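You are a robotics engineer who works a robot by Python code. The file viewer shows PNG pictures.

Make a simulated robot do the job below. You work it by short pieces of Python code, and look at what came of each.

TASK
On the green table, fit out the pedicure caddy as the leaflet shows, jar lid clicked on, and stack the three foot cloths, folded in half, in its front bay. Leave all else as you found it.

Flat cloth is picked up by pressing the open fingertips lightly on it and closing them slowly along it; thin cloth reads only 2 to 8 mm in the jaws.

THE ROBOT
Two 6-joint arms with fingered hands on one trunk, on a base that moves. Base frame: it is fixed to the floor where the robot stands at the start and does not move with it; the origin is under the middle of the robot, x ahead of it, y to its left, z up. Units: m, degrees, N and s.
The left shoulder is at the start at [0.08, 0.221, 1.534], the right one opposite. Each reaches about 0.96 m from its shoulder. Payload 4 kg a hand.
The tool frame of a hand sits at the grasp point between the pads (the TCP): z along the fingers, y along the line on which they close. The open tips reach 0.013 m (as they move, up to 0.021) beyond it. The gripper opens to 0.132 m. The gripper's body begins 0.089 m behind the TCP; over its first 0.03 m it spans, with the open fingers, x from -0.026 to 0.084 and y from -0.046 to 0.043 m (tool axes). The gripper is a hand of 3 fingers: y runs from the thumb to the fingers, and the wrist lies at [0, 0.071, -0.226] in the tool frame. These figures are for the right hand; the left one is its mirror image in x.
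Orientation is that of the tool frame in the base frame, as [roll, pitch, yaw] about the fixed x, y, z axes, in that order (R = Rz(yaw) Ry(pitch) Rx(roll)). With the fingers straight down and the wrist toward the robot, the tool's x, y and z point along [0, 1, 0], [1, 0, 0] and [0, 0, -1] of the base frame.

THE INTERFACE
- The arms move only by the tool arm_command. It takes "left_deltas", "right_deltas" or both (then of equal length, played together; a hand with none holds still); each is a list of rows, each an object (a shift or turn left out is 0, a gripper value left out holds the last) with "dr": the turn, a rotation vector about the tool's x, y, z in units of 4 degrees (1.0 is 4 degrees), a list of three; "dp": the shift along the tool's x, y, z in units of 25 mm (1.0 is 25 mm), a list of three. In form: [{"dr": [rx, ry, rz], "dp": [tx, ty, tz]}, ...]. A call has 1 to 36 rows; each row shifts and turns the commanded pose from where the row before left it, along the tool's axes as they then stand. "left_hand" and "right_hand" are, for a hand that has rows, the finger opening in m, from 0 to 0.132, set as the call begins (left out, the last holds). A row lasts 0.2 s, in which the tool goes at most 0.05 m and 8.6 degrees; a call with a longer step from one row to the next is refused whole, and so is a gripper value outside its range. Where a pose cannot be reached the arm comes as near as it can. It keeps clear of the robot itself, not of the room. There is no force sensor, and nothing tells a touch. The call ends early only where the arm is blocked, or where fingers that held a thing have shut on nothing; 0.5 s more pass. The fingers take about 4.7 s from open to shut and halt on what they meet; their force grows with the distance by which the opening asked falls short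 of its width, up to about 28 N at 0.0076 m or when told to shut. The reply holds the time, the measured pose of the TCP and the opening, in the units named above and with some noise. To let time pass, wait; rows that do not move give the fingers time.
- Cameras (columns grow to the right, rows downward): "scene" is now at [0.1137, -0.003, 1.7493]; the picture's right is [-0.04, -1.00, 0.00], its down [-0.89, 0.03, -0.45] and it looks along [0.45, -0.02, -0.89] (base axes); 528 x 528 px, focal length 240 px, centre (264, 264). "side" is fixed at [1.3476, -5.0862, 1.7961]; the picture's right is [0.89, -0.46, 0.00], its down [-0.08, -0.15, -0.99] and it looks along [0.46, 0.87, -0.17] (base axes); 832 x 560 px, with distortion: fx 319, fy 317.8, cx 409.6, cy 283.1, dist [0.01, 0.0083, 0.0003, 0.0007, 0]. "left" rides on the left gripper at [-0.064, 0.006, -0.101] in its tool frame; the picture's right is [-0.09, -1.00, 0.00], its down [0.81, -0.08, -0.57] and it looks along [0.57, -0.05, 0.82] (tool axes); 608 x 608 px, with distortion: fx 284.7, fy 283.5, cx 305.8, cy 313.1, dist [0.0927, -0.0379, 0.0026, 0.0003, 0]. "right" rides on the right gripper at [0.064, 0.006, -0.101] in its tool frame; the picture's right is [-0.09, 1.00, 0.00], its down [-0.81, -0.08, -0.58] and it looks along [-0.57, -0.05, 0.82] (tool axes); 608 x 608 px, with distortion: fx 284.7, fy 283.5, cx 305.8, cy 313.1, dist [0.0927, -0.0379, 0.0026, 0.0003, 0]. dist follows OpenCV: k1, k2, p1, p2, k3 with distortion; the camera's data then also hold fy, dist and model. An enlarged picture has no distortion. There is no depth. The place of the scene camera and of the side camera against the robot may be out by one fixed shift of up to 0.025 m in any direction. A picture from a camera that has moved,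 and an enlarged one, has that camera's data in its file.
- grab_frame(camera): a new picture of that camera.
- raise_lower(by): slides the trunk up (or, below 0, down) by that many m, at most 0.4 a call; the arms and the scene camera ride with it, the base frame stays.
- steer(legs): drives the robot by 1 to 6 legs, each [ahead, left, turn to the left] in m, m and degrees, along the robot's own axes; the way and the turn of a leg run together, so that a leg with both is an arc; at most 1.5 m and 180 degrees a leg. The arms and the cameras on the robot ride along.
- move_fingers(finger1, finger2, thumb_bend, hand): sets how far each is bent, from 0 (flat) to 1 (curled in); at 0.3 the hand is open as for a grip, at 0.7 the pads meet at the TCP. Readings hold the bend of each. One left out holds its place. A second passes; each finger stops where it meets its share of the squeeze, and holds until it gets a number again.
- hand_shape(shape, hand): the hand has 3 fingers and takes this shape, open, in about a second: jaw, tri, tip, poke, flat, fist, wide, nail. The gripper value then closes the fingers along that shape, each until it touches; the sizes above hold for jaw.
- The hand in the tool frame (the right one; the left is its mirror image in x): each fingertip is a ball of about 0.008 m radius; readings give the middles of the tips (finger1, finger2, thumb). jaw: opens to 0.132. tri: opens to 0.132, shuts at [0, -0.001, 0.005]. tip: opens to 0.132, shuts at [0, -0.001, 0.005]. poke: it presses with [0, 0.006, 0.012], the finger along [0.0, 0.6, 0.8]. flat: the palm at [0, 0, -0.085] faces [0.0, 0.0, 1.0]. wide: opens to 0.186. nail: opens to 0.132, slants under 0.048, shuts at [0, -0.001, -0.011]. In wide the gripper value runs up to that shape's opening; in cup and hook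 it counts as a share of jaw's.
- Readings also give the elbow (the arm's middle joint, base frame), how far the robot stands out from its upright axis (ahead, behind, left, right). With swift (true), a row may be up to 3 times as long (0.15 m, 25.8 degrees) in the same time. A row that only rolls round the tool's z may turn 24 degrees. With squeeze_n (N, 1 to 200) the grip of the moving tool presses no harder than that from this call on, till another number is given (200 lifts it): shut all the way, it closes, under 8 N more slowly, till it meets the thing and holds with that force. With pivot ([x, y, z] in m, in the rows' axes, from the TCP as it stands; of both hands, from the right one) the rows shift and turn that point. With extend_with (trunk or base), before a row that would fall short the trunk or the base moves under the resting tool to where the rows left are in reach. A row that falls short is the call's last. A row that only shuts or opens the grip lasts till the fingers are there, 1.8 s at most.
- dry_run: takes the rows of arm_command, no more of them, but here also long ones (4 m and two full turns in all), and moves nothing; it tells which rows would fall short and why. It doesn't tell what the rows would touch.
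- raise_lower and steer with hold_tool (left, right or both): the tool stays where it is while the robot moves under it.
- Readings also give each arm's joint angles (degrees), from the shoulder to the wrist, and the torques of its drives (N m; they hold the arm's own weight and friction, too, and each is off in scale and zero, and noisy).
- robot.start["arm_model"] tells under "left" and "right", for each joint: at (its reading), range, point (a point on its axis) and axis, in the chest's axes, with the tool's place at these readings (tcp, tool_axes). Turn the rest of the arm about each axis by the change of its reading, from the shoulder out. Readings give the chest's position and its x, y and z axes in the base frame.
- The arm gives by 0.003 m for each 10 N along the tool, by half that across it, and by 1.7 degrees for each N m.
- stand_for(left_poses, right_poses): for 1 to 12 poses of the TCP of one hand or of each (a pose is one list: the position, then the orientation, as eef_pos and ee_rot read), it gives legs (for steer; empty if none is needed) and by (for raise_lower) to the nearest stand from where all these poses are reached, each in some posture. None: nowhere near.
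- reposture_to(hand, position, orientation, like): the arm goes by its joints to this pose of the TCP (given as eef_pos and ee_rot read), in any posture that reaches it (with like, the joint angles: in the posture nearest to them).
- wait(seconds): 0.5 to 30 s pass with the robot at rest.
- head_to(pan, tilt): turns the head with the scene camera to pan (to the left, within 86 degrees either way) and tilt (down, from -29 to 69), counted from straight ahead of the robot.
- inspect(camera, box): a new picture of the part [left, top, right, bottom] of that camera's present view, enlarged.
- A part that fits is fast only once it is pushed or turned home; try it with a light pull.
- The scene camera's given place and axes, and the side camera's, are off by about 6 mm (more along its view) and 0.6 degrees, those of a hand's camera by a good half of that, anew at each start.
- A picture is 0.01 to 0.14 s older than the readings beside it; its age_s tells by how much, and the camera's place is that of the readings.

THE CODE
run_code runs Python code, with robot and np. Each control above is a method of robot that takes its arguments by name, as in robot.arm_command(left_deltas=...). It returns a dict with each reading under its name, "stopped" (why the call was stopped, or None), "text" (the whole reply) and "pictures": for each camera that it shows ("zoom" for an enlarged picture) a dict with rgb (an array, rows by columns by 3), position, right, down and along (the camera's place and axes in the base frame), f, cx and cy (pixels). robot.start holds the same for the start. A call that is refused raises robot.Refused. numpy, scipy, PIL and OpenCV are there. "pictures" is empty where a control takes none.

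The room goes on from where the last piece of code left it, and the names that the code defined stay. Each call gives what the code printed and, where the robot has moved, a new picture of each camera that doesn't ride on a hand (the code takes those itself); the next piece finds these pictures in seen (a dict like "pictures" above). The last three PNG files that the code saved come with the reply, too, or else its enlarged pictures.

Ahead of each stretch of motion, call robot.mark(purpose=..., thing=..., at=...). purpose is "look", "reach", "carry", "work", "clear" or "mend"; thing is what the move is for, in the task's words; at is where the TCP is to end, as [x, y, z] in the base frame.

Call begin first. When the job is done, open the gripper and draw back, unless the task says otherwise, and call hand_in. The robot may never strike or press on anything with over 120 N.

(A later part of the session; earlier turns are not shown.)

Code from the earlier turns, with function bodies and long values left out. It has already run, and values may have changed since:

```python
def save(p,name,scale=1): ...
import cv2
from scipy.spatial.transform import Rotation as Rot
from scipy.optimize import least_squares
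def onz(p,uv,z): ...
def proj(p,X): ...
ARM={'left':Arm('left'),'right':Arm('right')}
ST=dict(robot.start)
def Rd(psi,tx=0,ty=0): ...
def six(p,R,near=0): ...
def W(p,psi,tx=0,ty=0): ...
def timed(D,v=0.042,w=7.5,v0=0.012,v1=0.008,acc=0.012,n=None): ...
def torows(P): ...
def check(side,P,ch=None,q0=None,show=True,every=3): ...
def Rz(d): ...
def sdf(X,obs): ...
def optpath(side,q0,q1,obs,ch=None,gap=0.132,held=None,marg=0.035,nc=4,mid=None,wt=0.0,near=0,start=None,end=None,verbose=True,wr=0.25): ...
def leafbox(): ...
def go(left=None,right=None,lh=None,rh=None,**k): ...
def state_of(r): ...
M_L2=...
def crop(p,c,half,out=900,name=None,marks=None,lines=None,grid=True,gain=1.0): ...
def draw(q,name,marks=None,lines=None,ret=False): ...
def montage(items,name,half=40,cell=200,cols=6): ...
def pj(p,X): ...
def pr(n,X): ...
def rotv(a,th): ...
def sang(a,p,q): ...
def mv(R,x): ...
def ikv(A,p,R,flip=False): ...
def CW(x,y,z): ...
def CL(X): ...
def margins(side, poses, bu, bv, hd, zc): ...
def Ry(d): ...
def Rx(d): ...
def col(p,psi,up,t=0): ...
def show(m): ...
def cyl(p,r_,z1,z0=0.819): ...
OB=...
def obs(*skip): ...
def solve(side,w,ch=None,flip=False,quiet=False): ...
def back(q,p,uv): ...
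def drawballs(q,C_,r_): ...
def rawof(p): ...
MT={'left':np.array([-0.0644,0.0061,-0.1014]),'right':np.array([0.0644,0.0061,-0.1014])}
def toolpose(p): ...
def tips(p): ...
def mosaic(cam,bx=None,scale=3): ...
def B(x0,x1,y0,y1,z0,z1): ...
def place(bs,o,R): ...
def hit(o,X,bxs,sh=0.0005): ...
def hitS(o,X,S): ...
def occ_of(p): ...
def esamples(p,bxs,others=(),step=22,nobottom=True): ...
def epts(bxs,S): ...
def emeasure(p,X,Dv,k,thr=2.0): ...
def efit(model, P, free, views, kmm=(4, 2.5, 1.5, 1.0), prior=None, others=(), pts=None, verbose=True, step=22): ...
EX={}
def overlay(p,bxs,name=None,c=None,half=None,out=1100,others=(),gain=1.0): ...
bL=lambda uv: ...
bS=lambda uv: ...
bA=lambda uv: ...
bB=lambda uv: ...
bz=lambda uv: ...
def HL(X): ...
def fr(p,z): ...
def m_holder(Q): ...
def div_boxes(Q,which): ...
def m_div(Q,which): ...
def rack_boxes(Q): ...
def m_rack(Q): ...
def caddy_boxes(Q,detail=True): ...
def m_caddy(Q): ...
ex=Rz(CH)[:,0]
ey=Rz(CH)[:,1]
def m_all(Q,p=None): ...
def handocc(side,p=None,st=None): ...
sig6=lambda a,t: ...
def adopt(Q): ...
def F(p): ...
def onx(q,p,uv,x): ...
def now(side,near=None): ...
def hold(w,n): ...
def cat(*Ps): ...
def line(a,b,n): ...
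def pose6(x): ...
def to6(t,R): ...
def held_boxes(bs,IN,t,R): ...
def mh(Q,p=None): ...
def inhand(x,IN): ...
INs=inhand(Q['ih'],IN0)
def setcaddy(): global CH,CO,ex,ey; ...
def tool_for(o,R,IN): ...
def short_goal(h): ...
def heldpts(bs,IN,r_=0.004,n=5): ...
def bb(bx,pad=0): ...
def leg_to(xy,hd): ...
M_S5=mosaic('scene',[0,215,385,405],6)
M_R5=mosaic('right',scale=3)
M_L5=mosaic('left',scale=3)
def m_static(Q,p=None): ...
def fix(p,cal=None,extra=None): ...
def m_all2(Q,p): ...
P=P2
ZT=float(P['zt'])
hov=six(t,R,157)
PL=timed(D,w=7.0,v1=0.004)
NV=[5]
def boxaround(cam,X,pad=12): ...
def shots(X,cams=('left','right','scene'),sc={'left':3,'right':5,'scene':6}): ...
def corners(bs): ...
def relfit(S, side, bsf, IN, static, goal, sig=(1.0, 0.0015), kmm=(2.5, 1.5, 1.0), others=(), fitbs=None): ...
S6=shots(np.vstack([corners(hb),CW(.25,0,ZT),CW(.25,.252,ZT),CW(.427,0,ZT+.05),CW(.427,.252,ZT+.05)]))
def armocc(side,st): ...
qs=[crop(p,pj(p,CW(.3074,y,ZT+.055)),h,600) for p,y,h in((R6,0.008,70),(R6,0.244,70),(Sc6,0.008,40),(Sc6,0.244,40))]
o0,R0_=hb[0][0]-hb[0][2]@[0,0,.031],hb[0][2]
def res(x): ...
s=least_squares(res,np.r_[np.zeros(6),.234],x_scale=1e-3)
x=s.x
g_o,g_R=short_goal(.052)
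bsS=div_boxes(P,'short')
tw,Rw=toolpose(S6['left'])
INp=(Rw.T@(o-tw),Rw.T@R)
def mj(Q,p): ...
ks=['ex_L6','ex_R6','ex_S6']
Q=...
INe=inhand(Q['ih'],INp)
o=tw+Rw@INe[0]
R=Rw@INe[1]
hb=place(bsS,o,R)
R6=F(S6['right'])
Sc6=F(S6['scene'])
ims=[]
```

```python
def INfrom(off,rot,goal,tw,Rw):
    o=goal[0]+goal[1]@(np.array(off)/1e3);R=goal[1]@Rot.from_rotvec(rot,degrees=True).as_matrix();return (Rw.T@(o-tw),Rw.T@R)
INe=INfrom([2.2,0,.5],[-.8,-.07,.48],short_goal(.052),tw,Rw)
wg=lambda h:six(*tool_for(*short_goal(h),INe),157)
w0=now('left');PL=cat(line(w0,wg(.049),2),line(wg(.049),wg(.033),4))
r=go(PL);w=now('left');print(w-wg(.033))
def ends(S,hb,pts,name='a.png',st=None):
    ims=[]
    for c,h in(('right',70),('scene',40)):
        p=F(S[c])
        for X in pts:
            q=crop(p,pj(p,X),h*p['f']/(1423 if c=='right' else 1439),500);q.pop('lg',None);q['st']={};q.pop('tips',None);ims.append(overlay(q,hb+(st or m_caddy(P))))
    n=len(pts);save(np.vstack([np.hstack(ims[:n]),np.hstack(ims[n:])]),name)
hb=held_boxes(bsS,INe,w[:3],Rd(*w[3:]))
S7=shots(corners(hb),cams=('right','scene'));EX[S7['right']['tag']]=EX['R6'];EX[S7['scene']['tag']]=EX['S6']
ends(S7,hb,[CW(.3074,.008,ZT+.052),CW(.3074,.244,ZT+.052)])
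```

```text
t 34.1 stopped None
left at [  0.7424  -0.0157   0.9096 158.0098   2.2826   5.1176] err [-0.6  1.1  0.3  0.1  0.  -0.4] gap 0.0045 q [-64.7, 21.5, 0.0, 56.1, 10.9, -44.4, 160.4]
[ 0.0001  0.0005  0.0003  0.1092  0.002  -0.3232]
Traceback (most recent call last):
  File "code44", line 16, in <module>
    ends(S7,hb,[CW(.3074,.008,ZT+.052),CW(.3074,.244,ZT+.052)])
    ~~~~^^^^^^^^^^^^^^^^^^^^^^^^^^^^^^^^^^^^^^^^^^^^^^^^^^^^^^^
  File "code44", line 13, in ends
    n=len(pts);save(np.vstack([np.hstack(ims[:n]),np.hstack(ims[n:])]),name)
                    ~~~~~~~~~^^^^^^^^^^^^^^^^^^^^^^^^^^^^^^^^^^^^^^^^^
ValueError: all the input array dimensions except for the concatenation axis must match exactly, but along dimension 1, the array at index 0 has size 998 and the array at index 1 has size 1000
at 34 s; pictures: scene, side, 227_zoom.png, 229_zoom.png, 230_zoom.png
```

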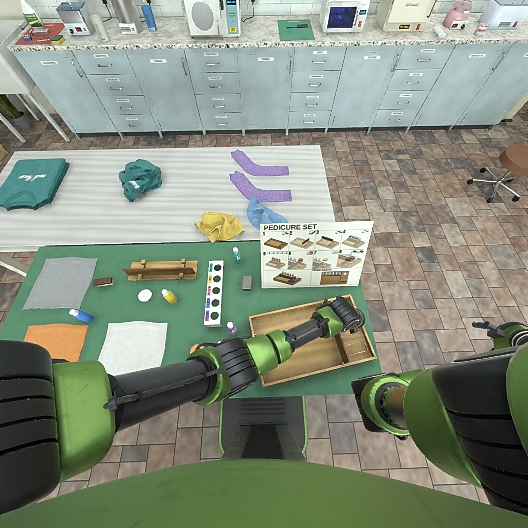

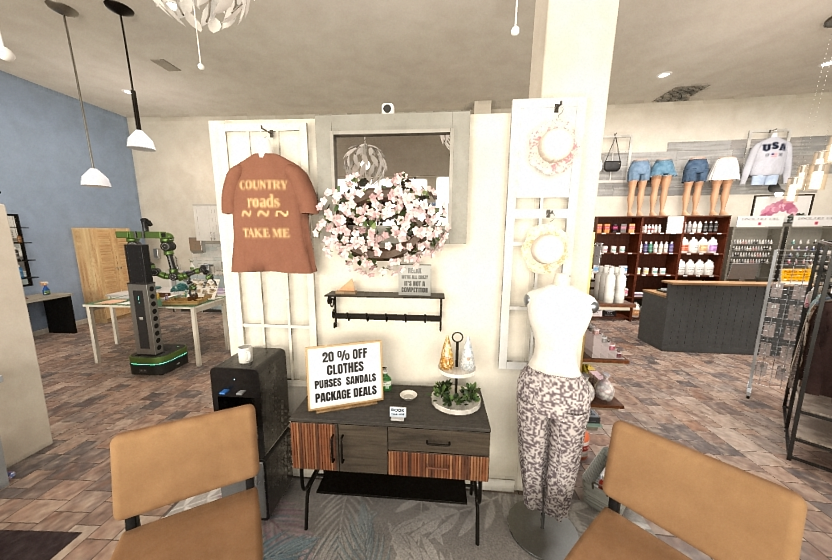

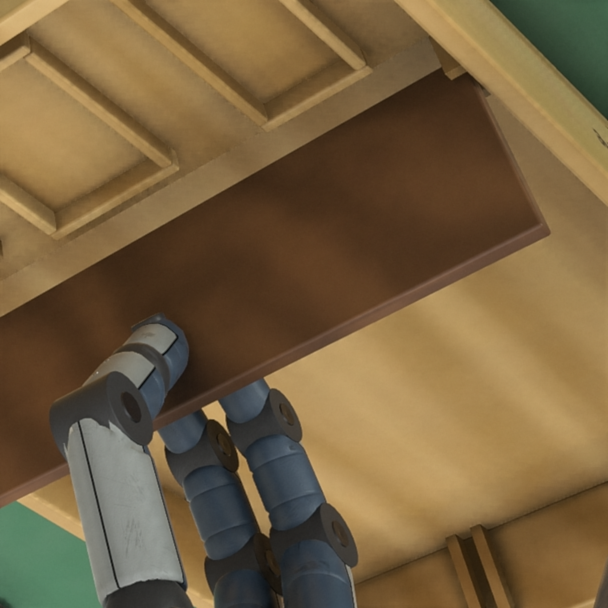

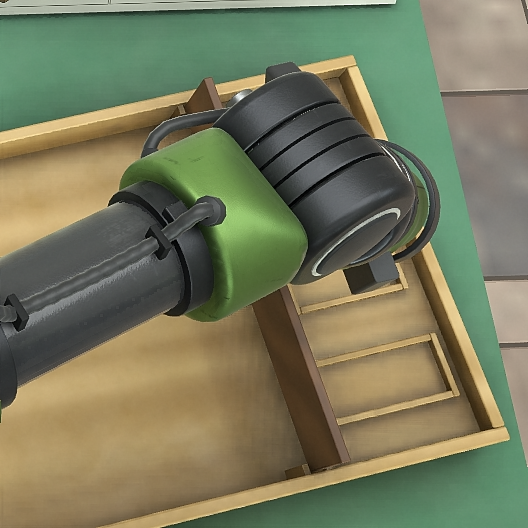

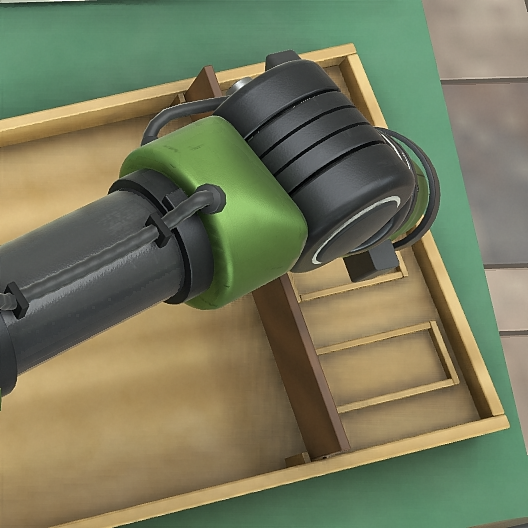

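```python
def crop(p,c,half,out=900,name=None,marks=None,lines=None,grid=True,gain=1.0):
    if np.isscalar(half):half=(half,half)
    s=out/(2*max(half));x0=c[0]-half[0];y0=c[1]-half[1]
    im=cv2.warpAffine(p['rgb'],np.array([[s,0,-x0*s],[0,s,-y0*s]]),(int(round(2*half[0]*s)),int(round(2*half[1]*s))),flags=cv2.INTER_CUBIC)
    if gain!=1: im=(255*(im/255.)**(1/gain)).astype(np.uint8)
    q=dict(p);q.pop('lg',None);q.update(rgb=im,f=p['f']*s,cx=(p['cx']-x0)*s,cy=(p['cy']-y0)*s)
    if 'fy' in p:q['fy']=p['fy']*s
    if name: draw(q,name,marks,lines)
    return q
ends(S7,hb,[CW(.3074,.008,ZT+.052),CW(.3074,.244,ZT+.052)])
```

```text
at 34 s; pictures: a.png
```

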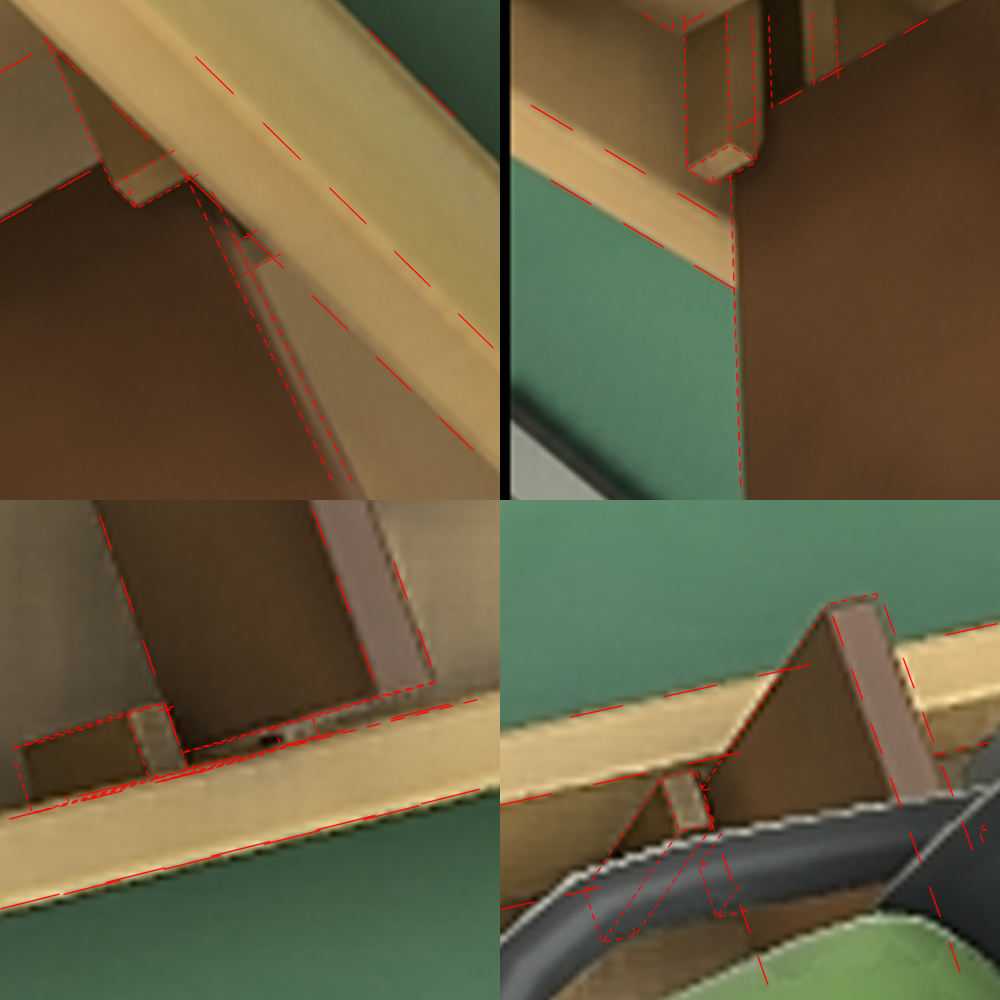

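```python
robot.mark(purpose='work',thing='short divider',at=list(wg(0)[:3]))
w0=now('left');tq0=np.array(ST['left_joint torques'])
tgt=wg(-0.003);tgt[3:]=w0[3:]*0.5+tgt[3:]*0.5
r=go(line(w0,tgt,7));w=now('left');print(w-wg(0),np.array(r['left_joint torques'])-tq0,r['left_fingertips'])
hb=place(bsS,*short_goal(0))
S8=shots(np.vstack([corners(hb),CW(.427,0,ZT+.05),CW(.427,.252,ZT+.05)]),cams=('right','scene'));EX[S8['right']['tag']]=EX['R6'];EX[S8['scene']['tag']]=EX['S6']
ends(S8,hb,[CW(.3074,.008,ZT+.058),CW(.3074,.244,ZT+.058)])
def m_place(bs,goal,x): return place(bs,goal[0]+goal[1]@x[3:],goal[1]@Rot.from_rotvec(x[:3]).as_matrix())
Q=efit(lambda Q,p:m_place(bsS[:1],short_goal(0),Q['d']),{'d':np.zeros(6)},['d'],list(S8.values()),kmm=(2.5,1.5,1),prior={'d':(0,sig6(1,.002))},others=m_caddy(P))
```

```text
t 35.9 stopped None
left at [  0.7432  -0.0161   0.8789 158.0141   2.3002   4.8948] err [ 0.2  0.7  5.6  0.1  0.  -0.4] gap 0.0045 q [-64.7, 24.7, 0.0, 45.4, 12.8, -36.9, 158.0]
[ 0.0009  0.0001  0.0026  0.102  -0.0057 -0.5684] [ 0.23 -3.67  0.03 -4.34 -0.08 -0.15 -0.05] [[-0.0114, 0.007, 0.0037], [0.0116, 0.0072, 0.0041], [-0.0002, -0.0094, 0.0032]]
n/median mm per view: [(57, 0.07), (26, 0.1)]
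  d [-0.0303 -0.0009  0.0012  0.0001 -0.0003  0.0019] +- [0.0056 0.002  0.002  0.0002 0.0003 0.0002]
at 36 s; pictures: scene, side, a.png
```

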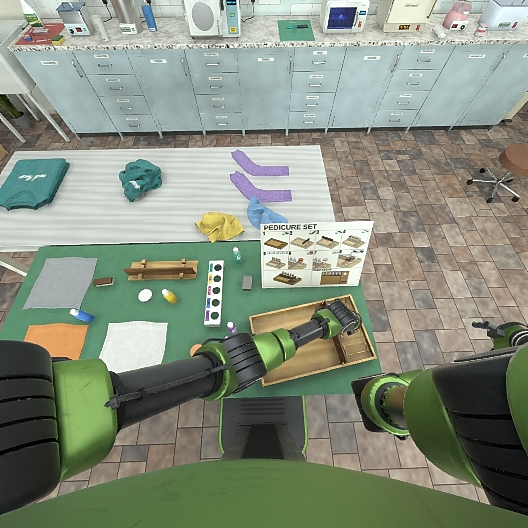

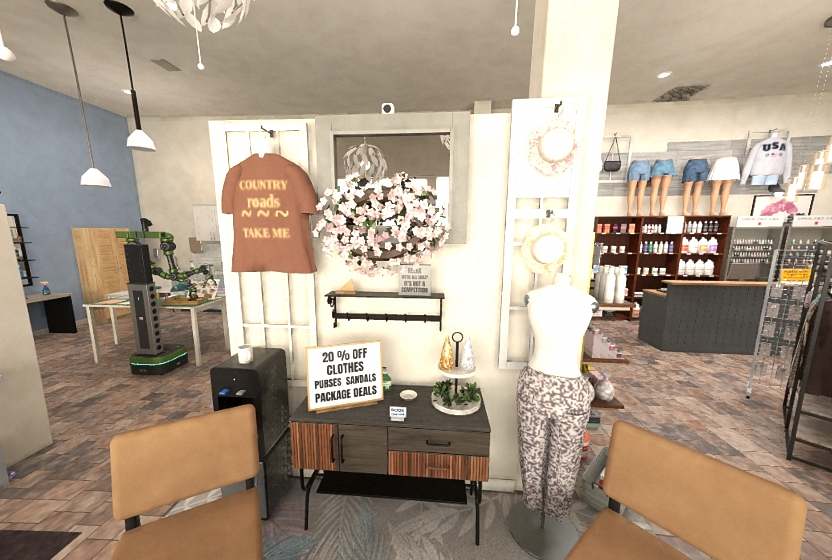

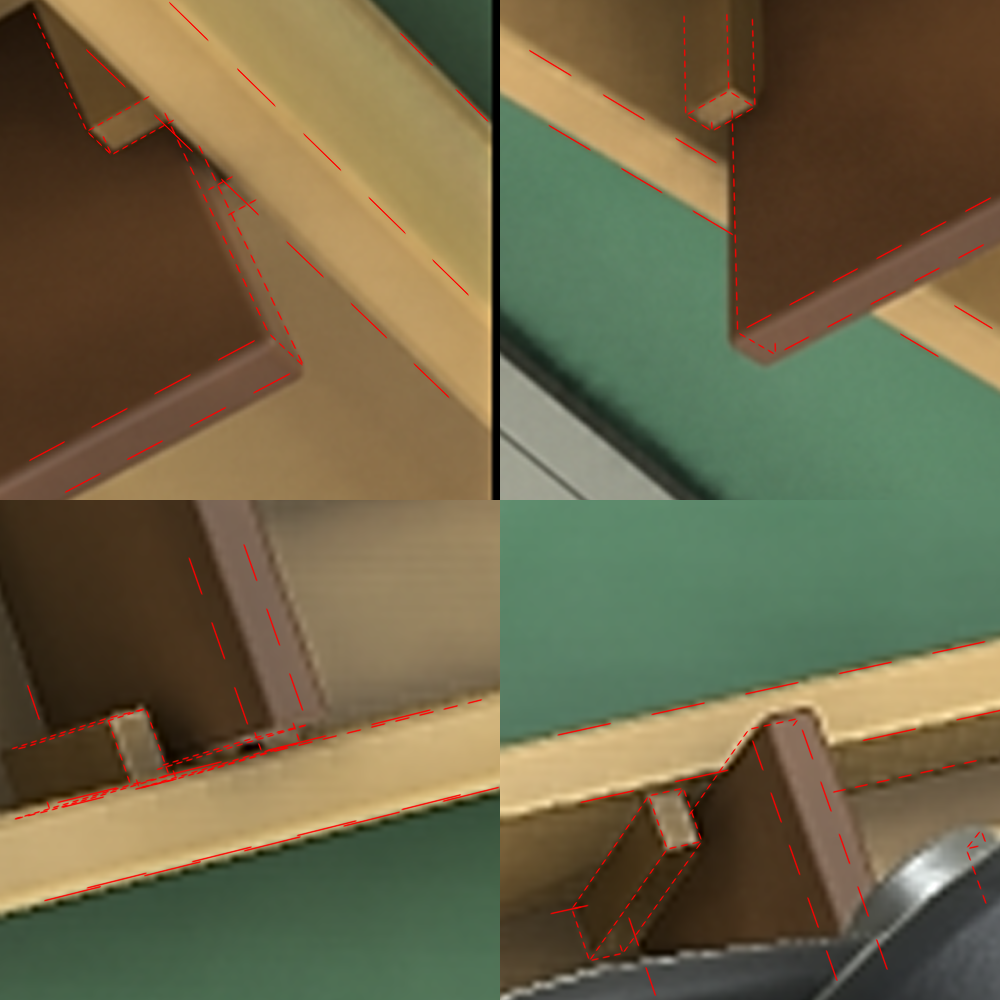

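```python
def rect(p,o,a,b,na,nb):
    # picture of the plane o + i*a + j*b (per pixel)
    I,J=np.meshgrid(np.arange(na),np.arange(nb));X=np.array(o)+I[...,None]*np.array(a)+J[...,None]*np.array(b);uv=pj(p,X).astype(np.float32)
    return cv2.remap(p['rgb'],uv[...,0],uv[...,1],cv2.INTER_CUBIC)
R5=F(M_R5);L5=F(M_L5);L2=F(M_L2)
ims=[rect(R5,CW(.4266,0.06,ZT+.06),ey*.0004,[0,0,-.0001],300,700),rect(R5,CW(.0077,0.19,ZT+.06),ey*.00017,[0,0,-.0001],300,700),rect(F(S6['left']),CW(.27,0.0077,ZT+.06),ex*.0001,[0,0,-.0001],300,700),rect(R5,CW(.05,0.2446,ZT+.06),ex*.0005,[0,0,-.0001],300,700)]
im=np.hstack(ims).copy()
for z in range(0,51,2):
    y=600-z*10
    for x in range(0,1200,300):cv2.line(im,(x,y),(x+(30 if z%10==0 else 12),y),(255,0,0),1)
save(im,'a.png')
```

```text
at 36 s; pictures: a.png
```

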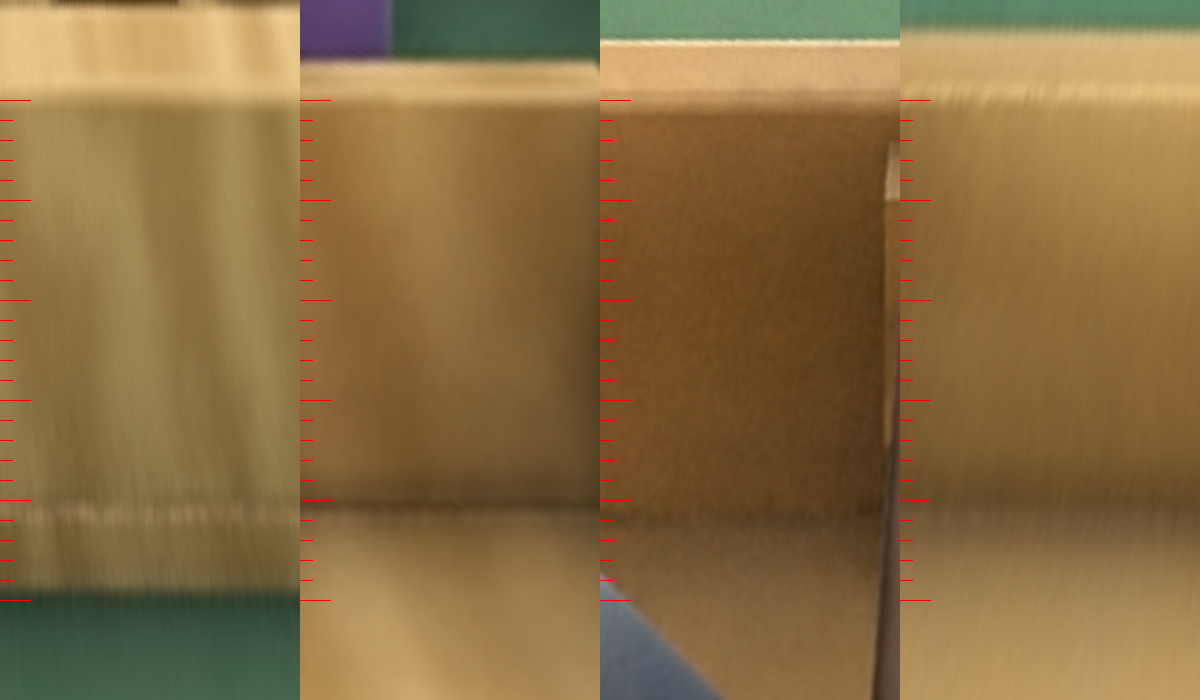

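```python
P['cd'][4]=0.0082;FL=ZT+P['cd'][4]
w0=now('left');up=w0+[0,0,0.0056+0.003,0,0,0]
r=go(line(w0,up,3));w=now('left');print(w-w0,np.array(r['left_joint torques'])-tq0,r['left_fingertips'])
S9=shots(np.vstack([corners(hb),CW(.427,0,ZT+.05),CW(.427,.252,ZT+.05)]),cams=('right','scene'));EX[S9['right']['tag']]=EX['R6'];EX[S9['scene']['tag']]=EX['S6']
Q=efit(lambda Q,p:m_place(bsS[:1],short_goal(0),Q['d']),{'d':np.array([-.03,0,0,0,0,.002])},['d'],list(S9.values()),kmm=(2.5,1.5,1),prior={'d':(0,sig6(2,.003))},others=m_caddy(P))
ends(S9,m_place(bsS[:1],short_goal(0),Q['d']),[CW(.3074,.008,ZT+.058),CW(.3074,.244,ZT+.058)])
```

```text
t 37.4 stopped None
left at [  0.7424  -0.0158   0.8822 158.0155   2.4874   5.3584] err [-1.5  0.9 -5.3  0.   0.2  0.4] gap 0.0042 q [-64.8, 24.1, 0.0, 47.2, 12.1, -38.4, 158.8]
[-0.0009  0.0004  0.0033  0.0529  0.1162  0.4966] [-0.29  0.42  0.39 -1.16 -0.13 -0.34  0.03] [[-0.0114, 0.007, 0.0037], [0.0116, 0.0072, 0.0041], [0.0003, -0.0099, 0.0027]]
n/median mm per view: [(60, 0.1), (25, 0.09)]
  d [-0.0221  0.0042  0.0017 -0.0003 -0.0004  0.0025] +- [0.0055 0.0019 0.0019 0.0002 0.0003 0.0002]
at 37 s; pictures: scene, side, a.png
```

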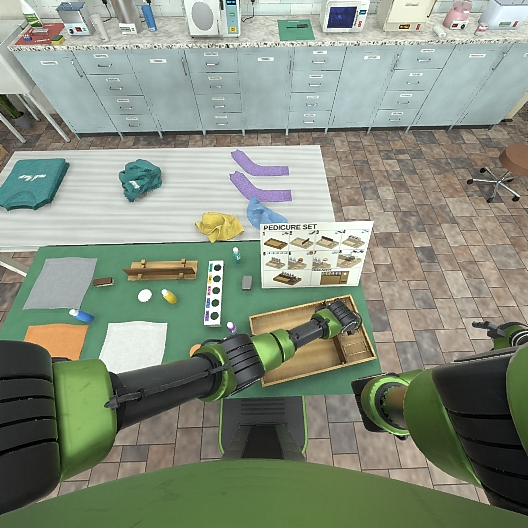

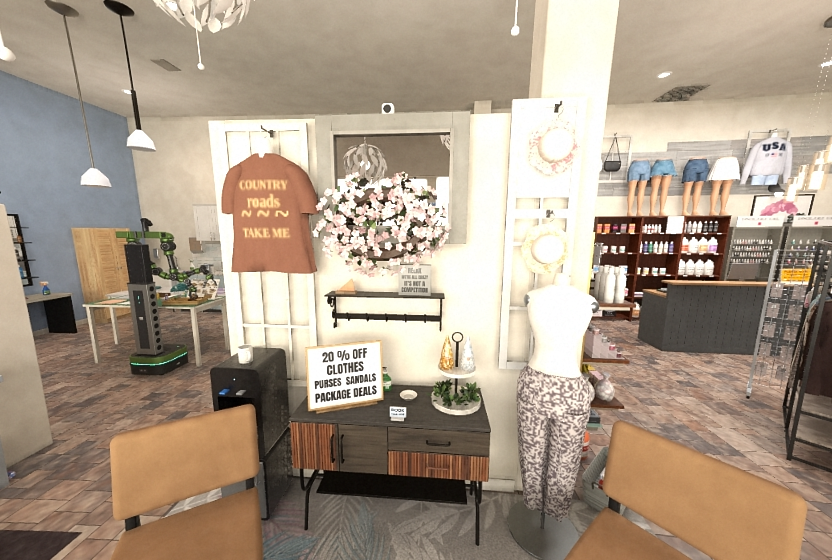

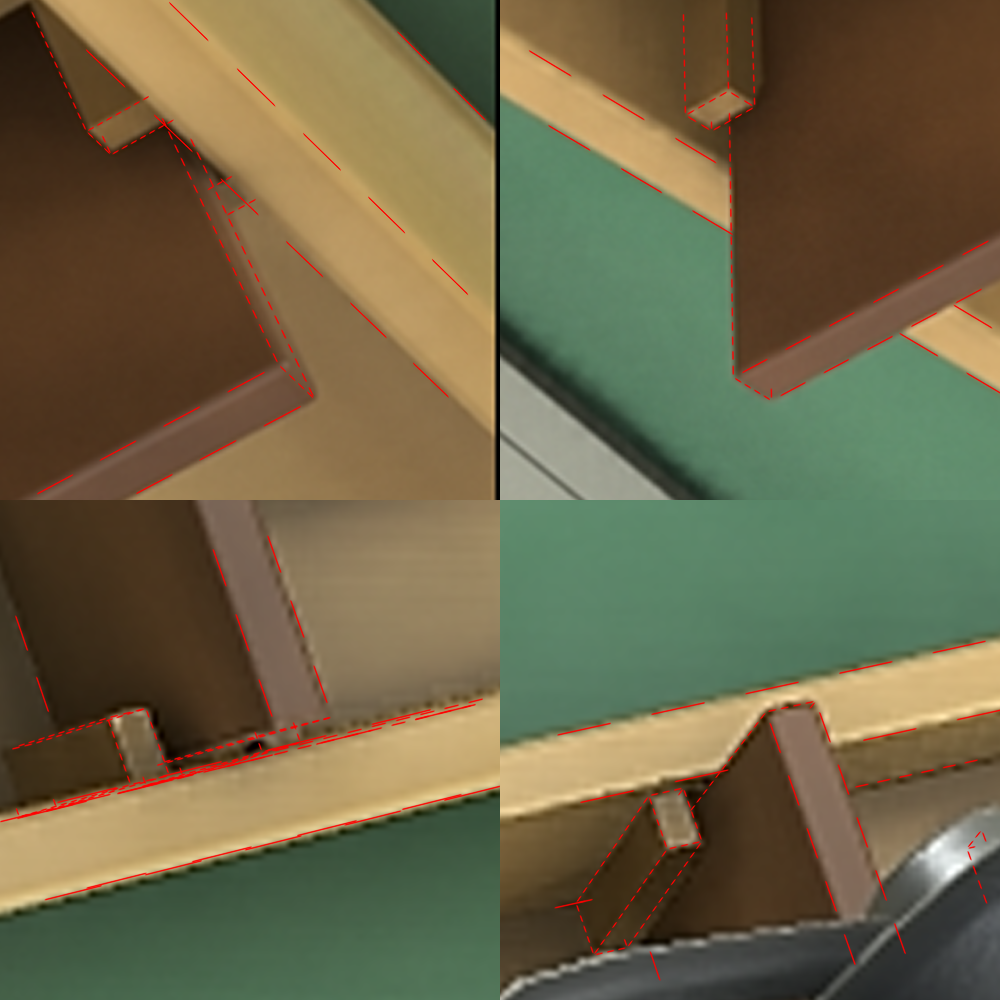

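```python
w0=now('left');r=go(line(w0,w0-[0,0,0.007,0,0,0],3));w=now('left');print(w,np.array(r['left_joint torques'])-tq0)
robot.mark(purpose='clear',thing='short divider',at=list(w[:3]))
r=go(line(w,w+[0,0,.004,0,0,0],3),lh=0.028);print(r['left_fingertips'])
S10=shots(np.vstack([corners(hb),CW(.2,0.1,ZT),CW(.2,0.25,ZT),CW(.427,0,ZT+.05),CW(.427,.252,ZT+.05)]))
ks=['ex_'+m['tag'] for m in S10.values()]
Q=efit(lambda Q,p:m_caddy(Q)+m_place(bsS[:1],short_goal(0),Q['d']),{**P,'d':np.zeros(6),ks[0]:EX['L6'],ks[1]:EX['R6'],ks[2]:EX['S6']},['d']+ks,list(S10.values()),kmm=(2,1.3,1),prior={'d':(0,sig6(2,.002)),**{k:(0,sig6(.2,.0015)) for k in ks}})
adopt({k:Q[k] for k in ks});dS=Q['d']
L10=F(S10['left']);qr=crop(L10,pj(L10,CW(.30,.171,ZT+.045)),130,900,gain=1.3);overlay(qr,m_place(bsS,short_goal(0),dS),'a.png')
overlay(L10,m_caddy(P)+m_place(bsS,short_goal(0),dS),'b.png',c=CW(.31,.12,ZT+.04),half=650,out=1000)
```

```text
t 38.3 stopped None
left at [  0.7432  -0.0161   0.8792 158.0206   2.5798   5.3211] err [ 0.2  0.2  4.  -0.   0.2 -0.1] gap 0.0042 q [-64.8, 25.0, 0.0, 45.2, 12.4, -37.3, 158.3]
[  0.7438  -0.0166   0.8792 157.9638   2.4495   5.4035] [ 0.82 -2.37  0.03 -3.51 -0.15 -0.23 -0.09]
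t 39.5 stopped None
left at [  0.7417  -0.0161   0.8792 158.016    2.5622   5.5439] err [-2.1  0.5 -4.   0.1  0.1  0.1] gap 0.0264 q [-64.9, 24.6, 0.0, 45.9, 12.1, -37.8, 158.7]
[[-0.013, 0.0209, 0.0045], [0.0122, 0.0207, 0.0049], [-0.0005, -0.0228, 0.0041]]
n/median mm per view: [(528, 0.19), (466, 0.2), (247, 0.2)]
  d [ 0.0181 -0.0005  0.001  -0.0001  0.0011  0.0002] +- [0.0025 0.0018 0.0011 0.0003 0.0001 0.0002]
  ex_L10 [-0.1398 -0.1743 -0.0323  0.4653 -0.6797 -0.6479] +- [0.118  0.1106 0.0447 0.2696 0.2095 0.4293]
  ex_R10 [ 0.0987 -0.0997 -0.1218 -1.1691 -1.1078 -0.3815] +- [0.0675 0.0789 0.0587 0.6669 0.3749 0.6686]
  ex_S10 [-0.0317  0.0252  0.0258  0.7004  0.3598 -0.6153] +- [0.0731 0.0715 0.0419 1.1901 1.2757 0.717 ]
at 40 s; pictures: scene, side, a.png, b.png
```

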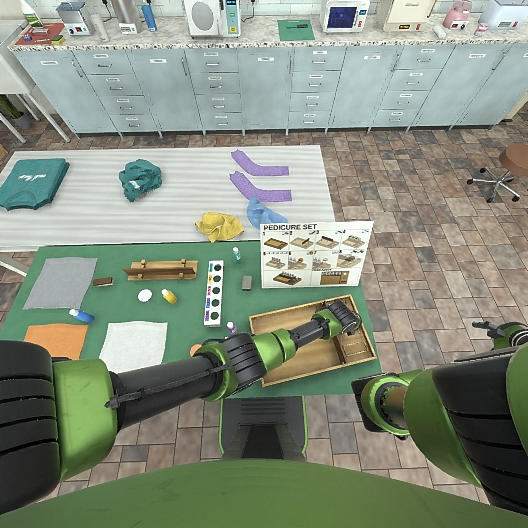

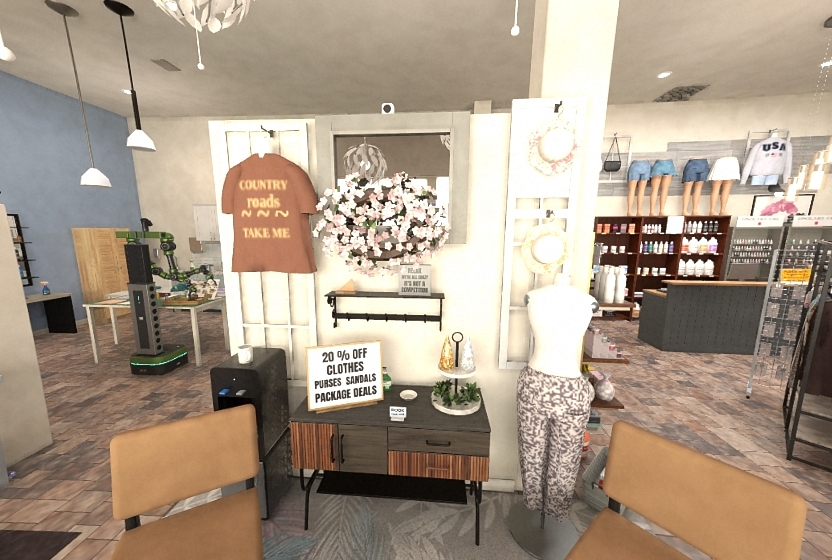

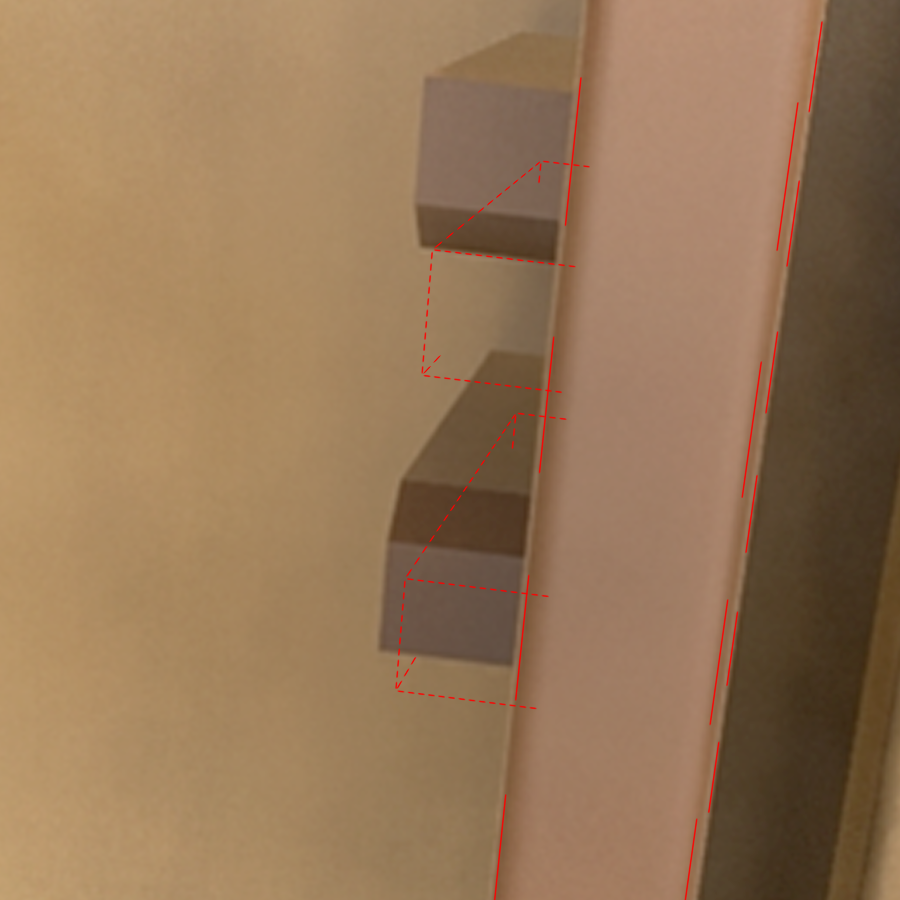

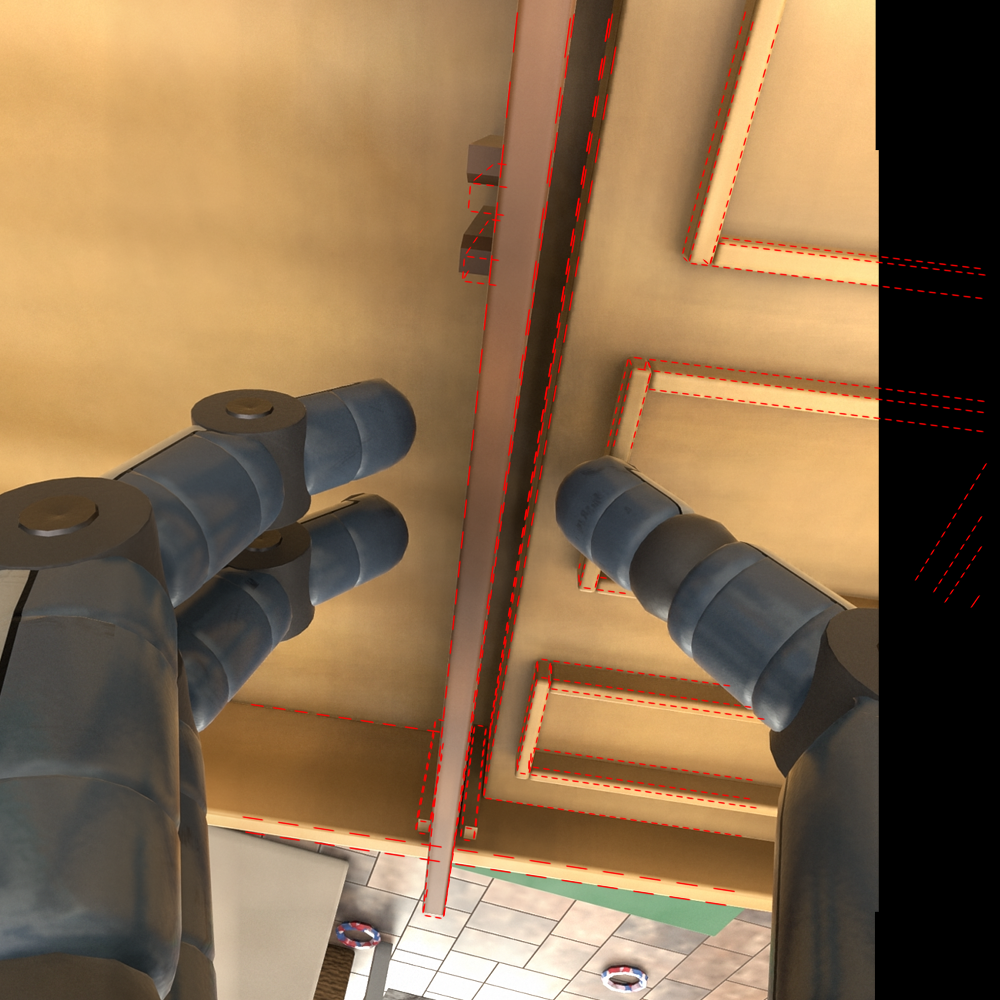

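```python
for uv,z in[((426,77),.047),((416,204),.047),((388,541),.047),((379,650),.047),((422,245),.042),((403,478),.042),((523,33),.0084),((490,351),.0084)]:print(CL(onz(qr,uv,ZT+z)))
Sc=F(S10['scene']);S5=F(M_S5);R5=F(M_R5)
qa=crop(S5,pj(S5,CW(.01,.169,ZT+.04)),40,600,gain=1.2);qb=crop(R5,pj(R5,CW(.01,.169,ZT+.03)),45,600,gain=1.2);qb.pop('tips')
save(np.hstack([overlay(qa,m_caddy(P)),overlay(qb,m_caddy(P))]),'a.png')
OB['short']=m_place(bsS,short_goal(0),dS)[0];OB['long']=m_div(P,'long')[0]
pl=P['p_long'];DH=np.degrees(pl[2]);dv=Rz(DH)[:,0];du=Rz(DH-90)[:,0]
gL=W([*(np.array([*pl[:2],0])-du*0.0007)[:2],0.8785],DH+90)
w0=now('left');wa=w0+[0,0,.035,0,0,0];wb=gL+[0,0,.045,0,0,0]
def via(side,w0,wa,wb,w1,obs_,gap,held=None,marg=0.04,nc=4,mid=None,wt=0.0,blend=0.02):
    D=optpath(side,solve(side,wa),solve(side,wb),obs_,gap=gap,held=held,start=wa,end=wb,marg=marg,nc=nc,mid=mid,wt=wt)
    w1=w1+[0,0,0,D[-1][3]-wb[3],0,0]
    D=np.vstack([np.linspace(w0,wa,20)[:-1],D,np.linspace(D[-1],w1,20)[1:]])
    sc=np.array([1,1,1,.003,.003,.003]);s=np.r_[0,np.cumsum(np.linalg.norm(np.diff(D,axis=0)*sc,axis=1)+1e-9)];ss=np.linspace(0,s[-1],400)
    D=np.array([np.interp(ss,s,D[:,k]) for k in range(6)]).T;n=max(1,int(blend/(s[-1]/400)))
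    E=np.vstack([2*D[0]-D[n:0:-1],D,2*D[-1]-D[-2:-n-2:-1]]);k=np.hanning(2*n+3)[1:-1];k/=k.sum()
    return np.array([np.convolve(E[:,j],k,'valid') for j in range(6)]).T
D=via('left',w0,wa,wb,gL,obs(),0.028)
PL=timed(D,w=7.5,v1=0.004);check('left',PL,every=2);print(robot.dry_run(left_deltas=torows(PL))['text'])
```

```text
[0.2983 0.182  0.8692]
[0.2983 0.1785 0.8692]
[0.2983 0.1682 0.8692]
[0.2983 0.1646 0.8692]
[0.2982 0.1768 0.8642]
[0.2982 0.1695 0.8642]
[0.2986 0.182  0.8306]
[0.2984 0.1698 0.8306]
q [-64.  22.  56.  11. -45. 160.] margin [ 43.  88.  36. 153.  70.  12.]
q [ 27.  17.  64.  23. -46. 143.] margin [ 80.  83.  50. 141.  69.  29.]
clear [0.013 0.035 0.053 0.069 0.066 0.064 0.046 0.045 0.041 0.062 0.051 0.054 0.057 0.044 0.047 0.041] max tilt 16 len 0.81
0 [  0.742  -0.017   0.879 158.001   2.483   5.636] [-64.  25.  44.  13. -37. 158.] elbow [0.39 0.04 1.27] 
2 [  0.743  -0.007   0.922 158.943   2.049   6.24 ] [-63.  22.  58.  11. -48. 160.] elbow [0.37 0.05 1.25] 
4 [  0.731   0.062   0.956 165.588  -0.699   9.834] [-55.  20.  67.  13. -58. 161.] elbow [0.36 0.07 1.25] 
6 [  0.698   0.136   0.957 172.933  -3.36   12.395] [-46.  17.  71.  14. -63. 160.] elbow [0.34 0.09 1.24] 
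8 [  0.656   0.204   0.942 180.494  -5.776  13.624] [-37.  14.  73.  15. -64. 159.] elbow [0.32 0.11 1.23] 
10 [  0.61    0.271   0.93  188.378  -7.722  13.602] [-27.  12.  74.  15. -64. 157.] elbow [0.3  0.12 1.23] 
12 [  0.563   0.337   0.926 196.497  -8.95   12.521] [-17.  11.  74.  15. -64. 155.] elbow [0.29 0.14 1.23] 
14 [  0.513   0.401   0.93  204.731  -9.343  10.663] [ -7.  11.  74.  16. -64. 152.] elbow [0.27 0.15 1.23] 
16 [  0.461   0.463   0.941 213.008  -8.864   8.258] [  3.  12.  75.  16. -63. 151.] elbow [0.26 0.17 1.23] 
18 [  0.404   0.52    0.951 221.341  -7.251   5.352] [ 12.  14.  74.  17. -62. 149.] elbow [0.25 0.19 1.23] 
20 [  0.343   0.572   0.947 229.915  -3.887   2.066] [ 21.  16.  70.  20. -56. 146.] elbow [0.23 0.2  1.24] 
22 [  0.296   0.601   0.921 236.685  -0.157   0.057] [ 27.  17.  63.  23. -46. 142.] elbow [0.22 0.21 1.24] 
24 [  0.294   0.602   0.886 236.957   0.      0.   ] [ 27.  20.  53.  27. -39. 138.] elbow [0.22 0.23 1.25] 
25 [  0.294   0.602   0.878 236.957   0.      0.   ] [ 27.  20.  51.  28. -38. 136.] elbow [0.22 0.23 1.25] 
left rows 25 worst margin(deg,row,joint) (np.float64(10.9), 4, 5) err 0.0000 max dq 7.1 min elbow z 1.23
every row is in reach
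left fingertips at the last pose, as now bent (base frame): [[0.274, 0.593, 0.871], [0.294, 0.579, 0.871], [0.308, 0.623, 0.872]]
at 40 s; pictures: scene, side, a.png
```

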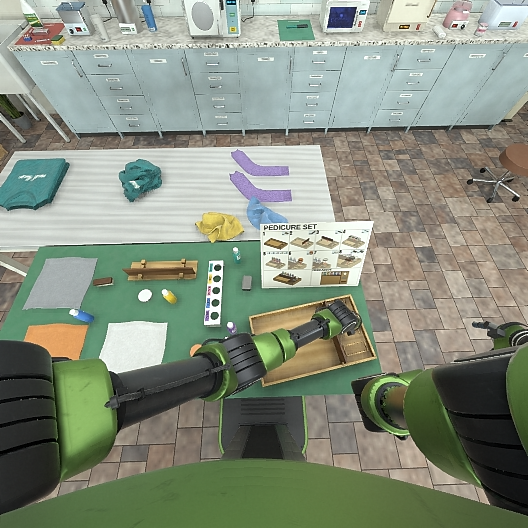

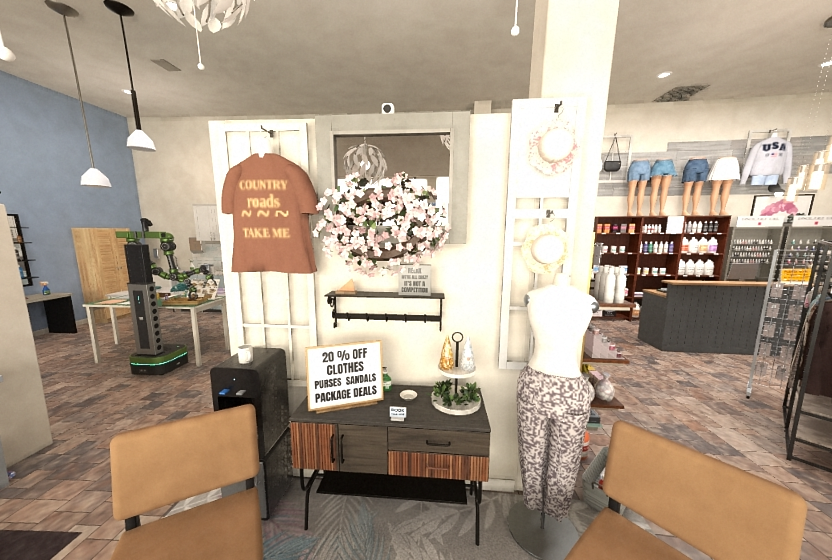

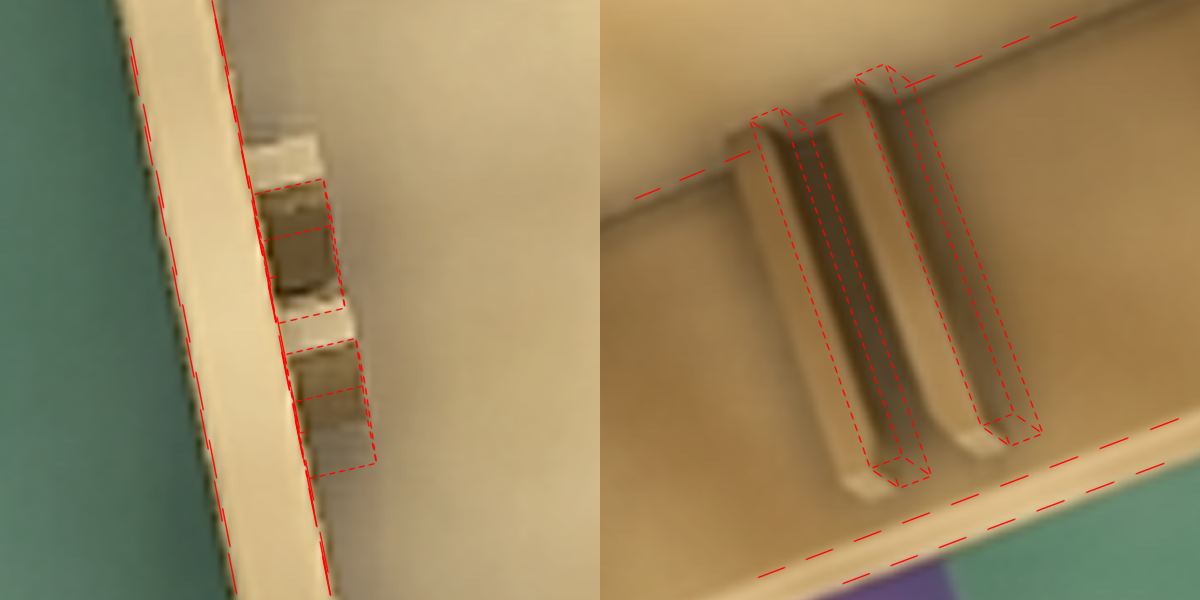

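```python
P['cs'][1]=0.1727;P['rb']=np.array([-(0.1733-0.1262),0.0102,0.0036,0.006,0.0388]);bsS=div_boxes(P,'short')
def m_caddy2(Q,p=None): return m_caddy(Q)+m_place(div_boxes(Q,'short'),short_goal(0),dS)
robot.mark(purpose='reach',thing='long divider',at=list(gL[:3]))
r=go(PL);w=now('left');print(w-gL)
m=mosaic('left',[150,0,520,520],3);m['tag']='L11'
Q=efit(lambda Q,p:m_holder(Q)+m_div(Q,'long'),{**P,'ex_L11':np.zeros(6)},['ex_L11'],[m],kmm=(2,1.3,1),prior={'ex_L11':(0,sig6(.15,.001))});EX['L11']=Q['ex_L11'];M_L11=m
q=crop(F(m),pj(F(m),w[:3]),500,900);overlay(q,m_holder(P)+m_div(P,'long'),'a.png')
```

```text
t 45.8 stopped None
left at [  0.2956   0.6042   0.8762 236.8002  -0.0258  -0.2221] err [ 1.5  2.5 -2.3 -0.2 -0.  -0.2] gap 0.0273 q [26.9, 19.8, 0.0, 51.6, 28.5, -37.9, 135.9]
[ 0.0022  0.0021 -0.0023 -0.2055 -0.096  -0.2305]
n/median mm per view: [(277, 0.12)]
  ex_L11 [ 0.1599 -0.0373 -0.0029 -0.1923 -0.0899 -0.1517] +- [0.0723 0.0813 0.0371 0.2184 0.2087 0.2281]
at 46 s; pictures: scene, side, a.png
```

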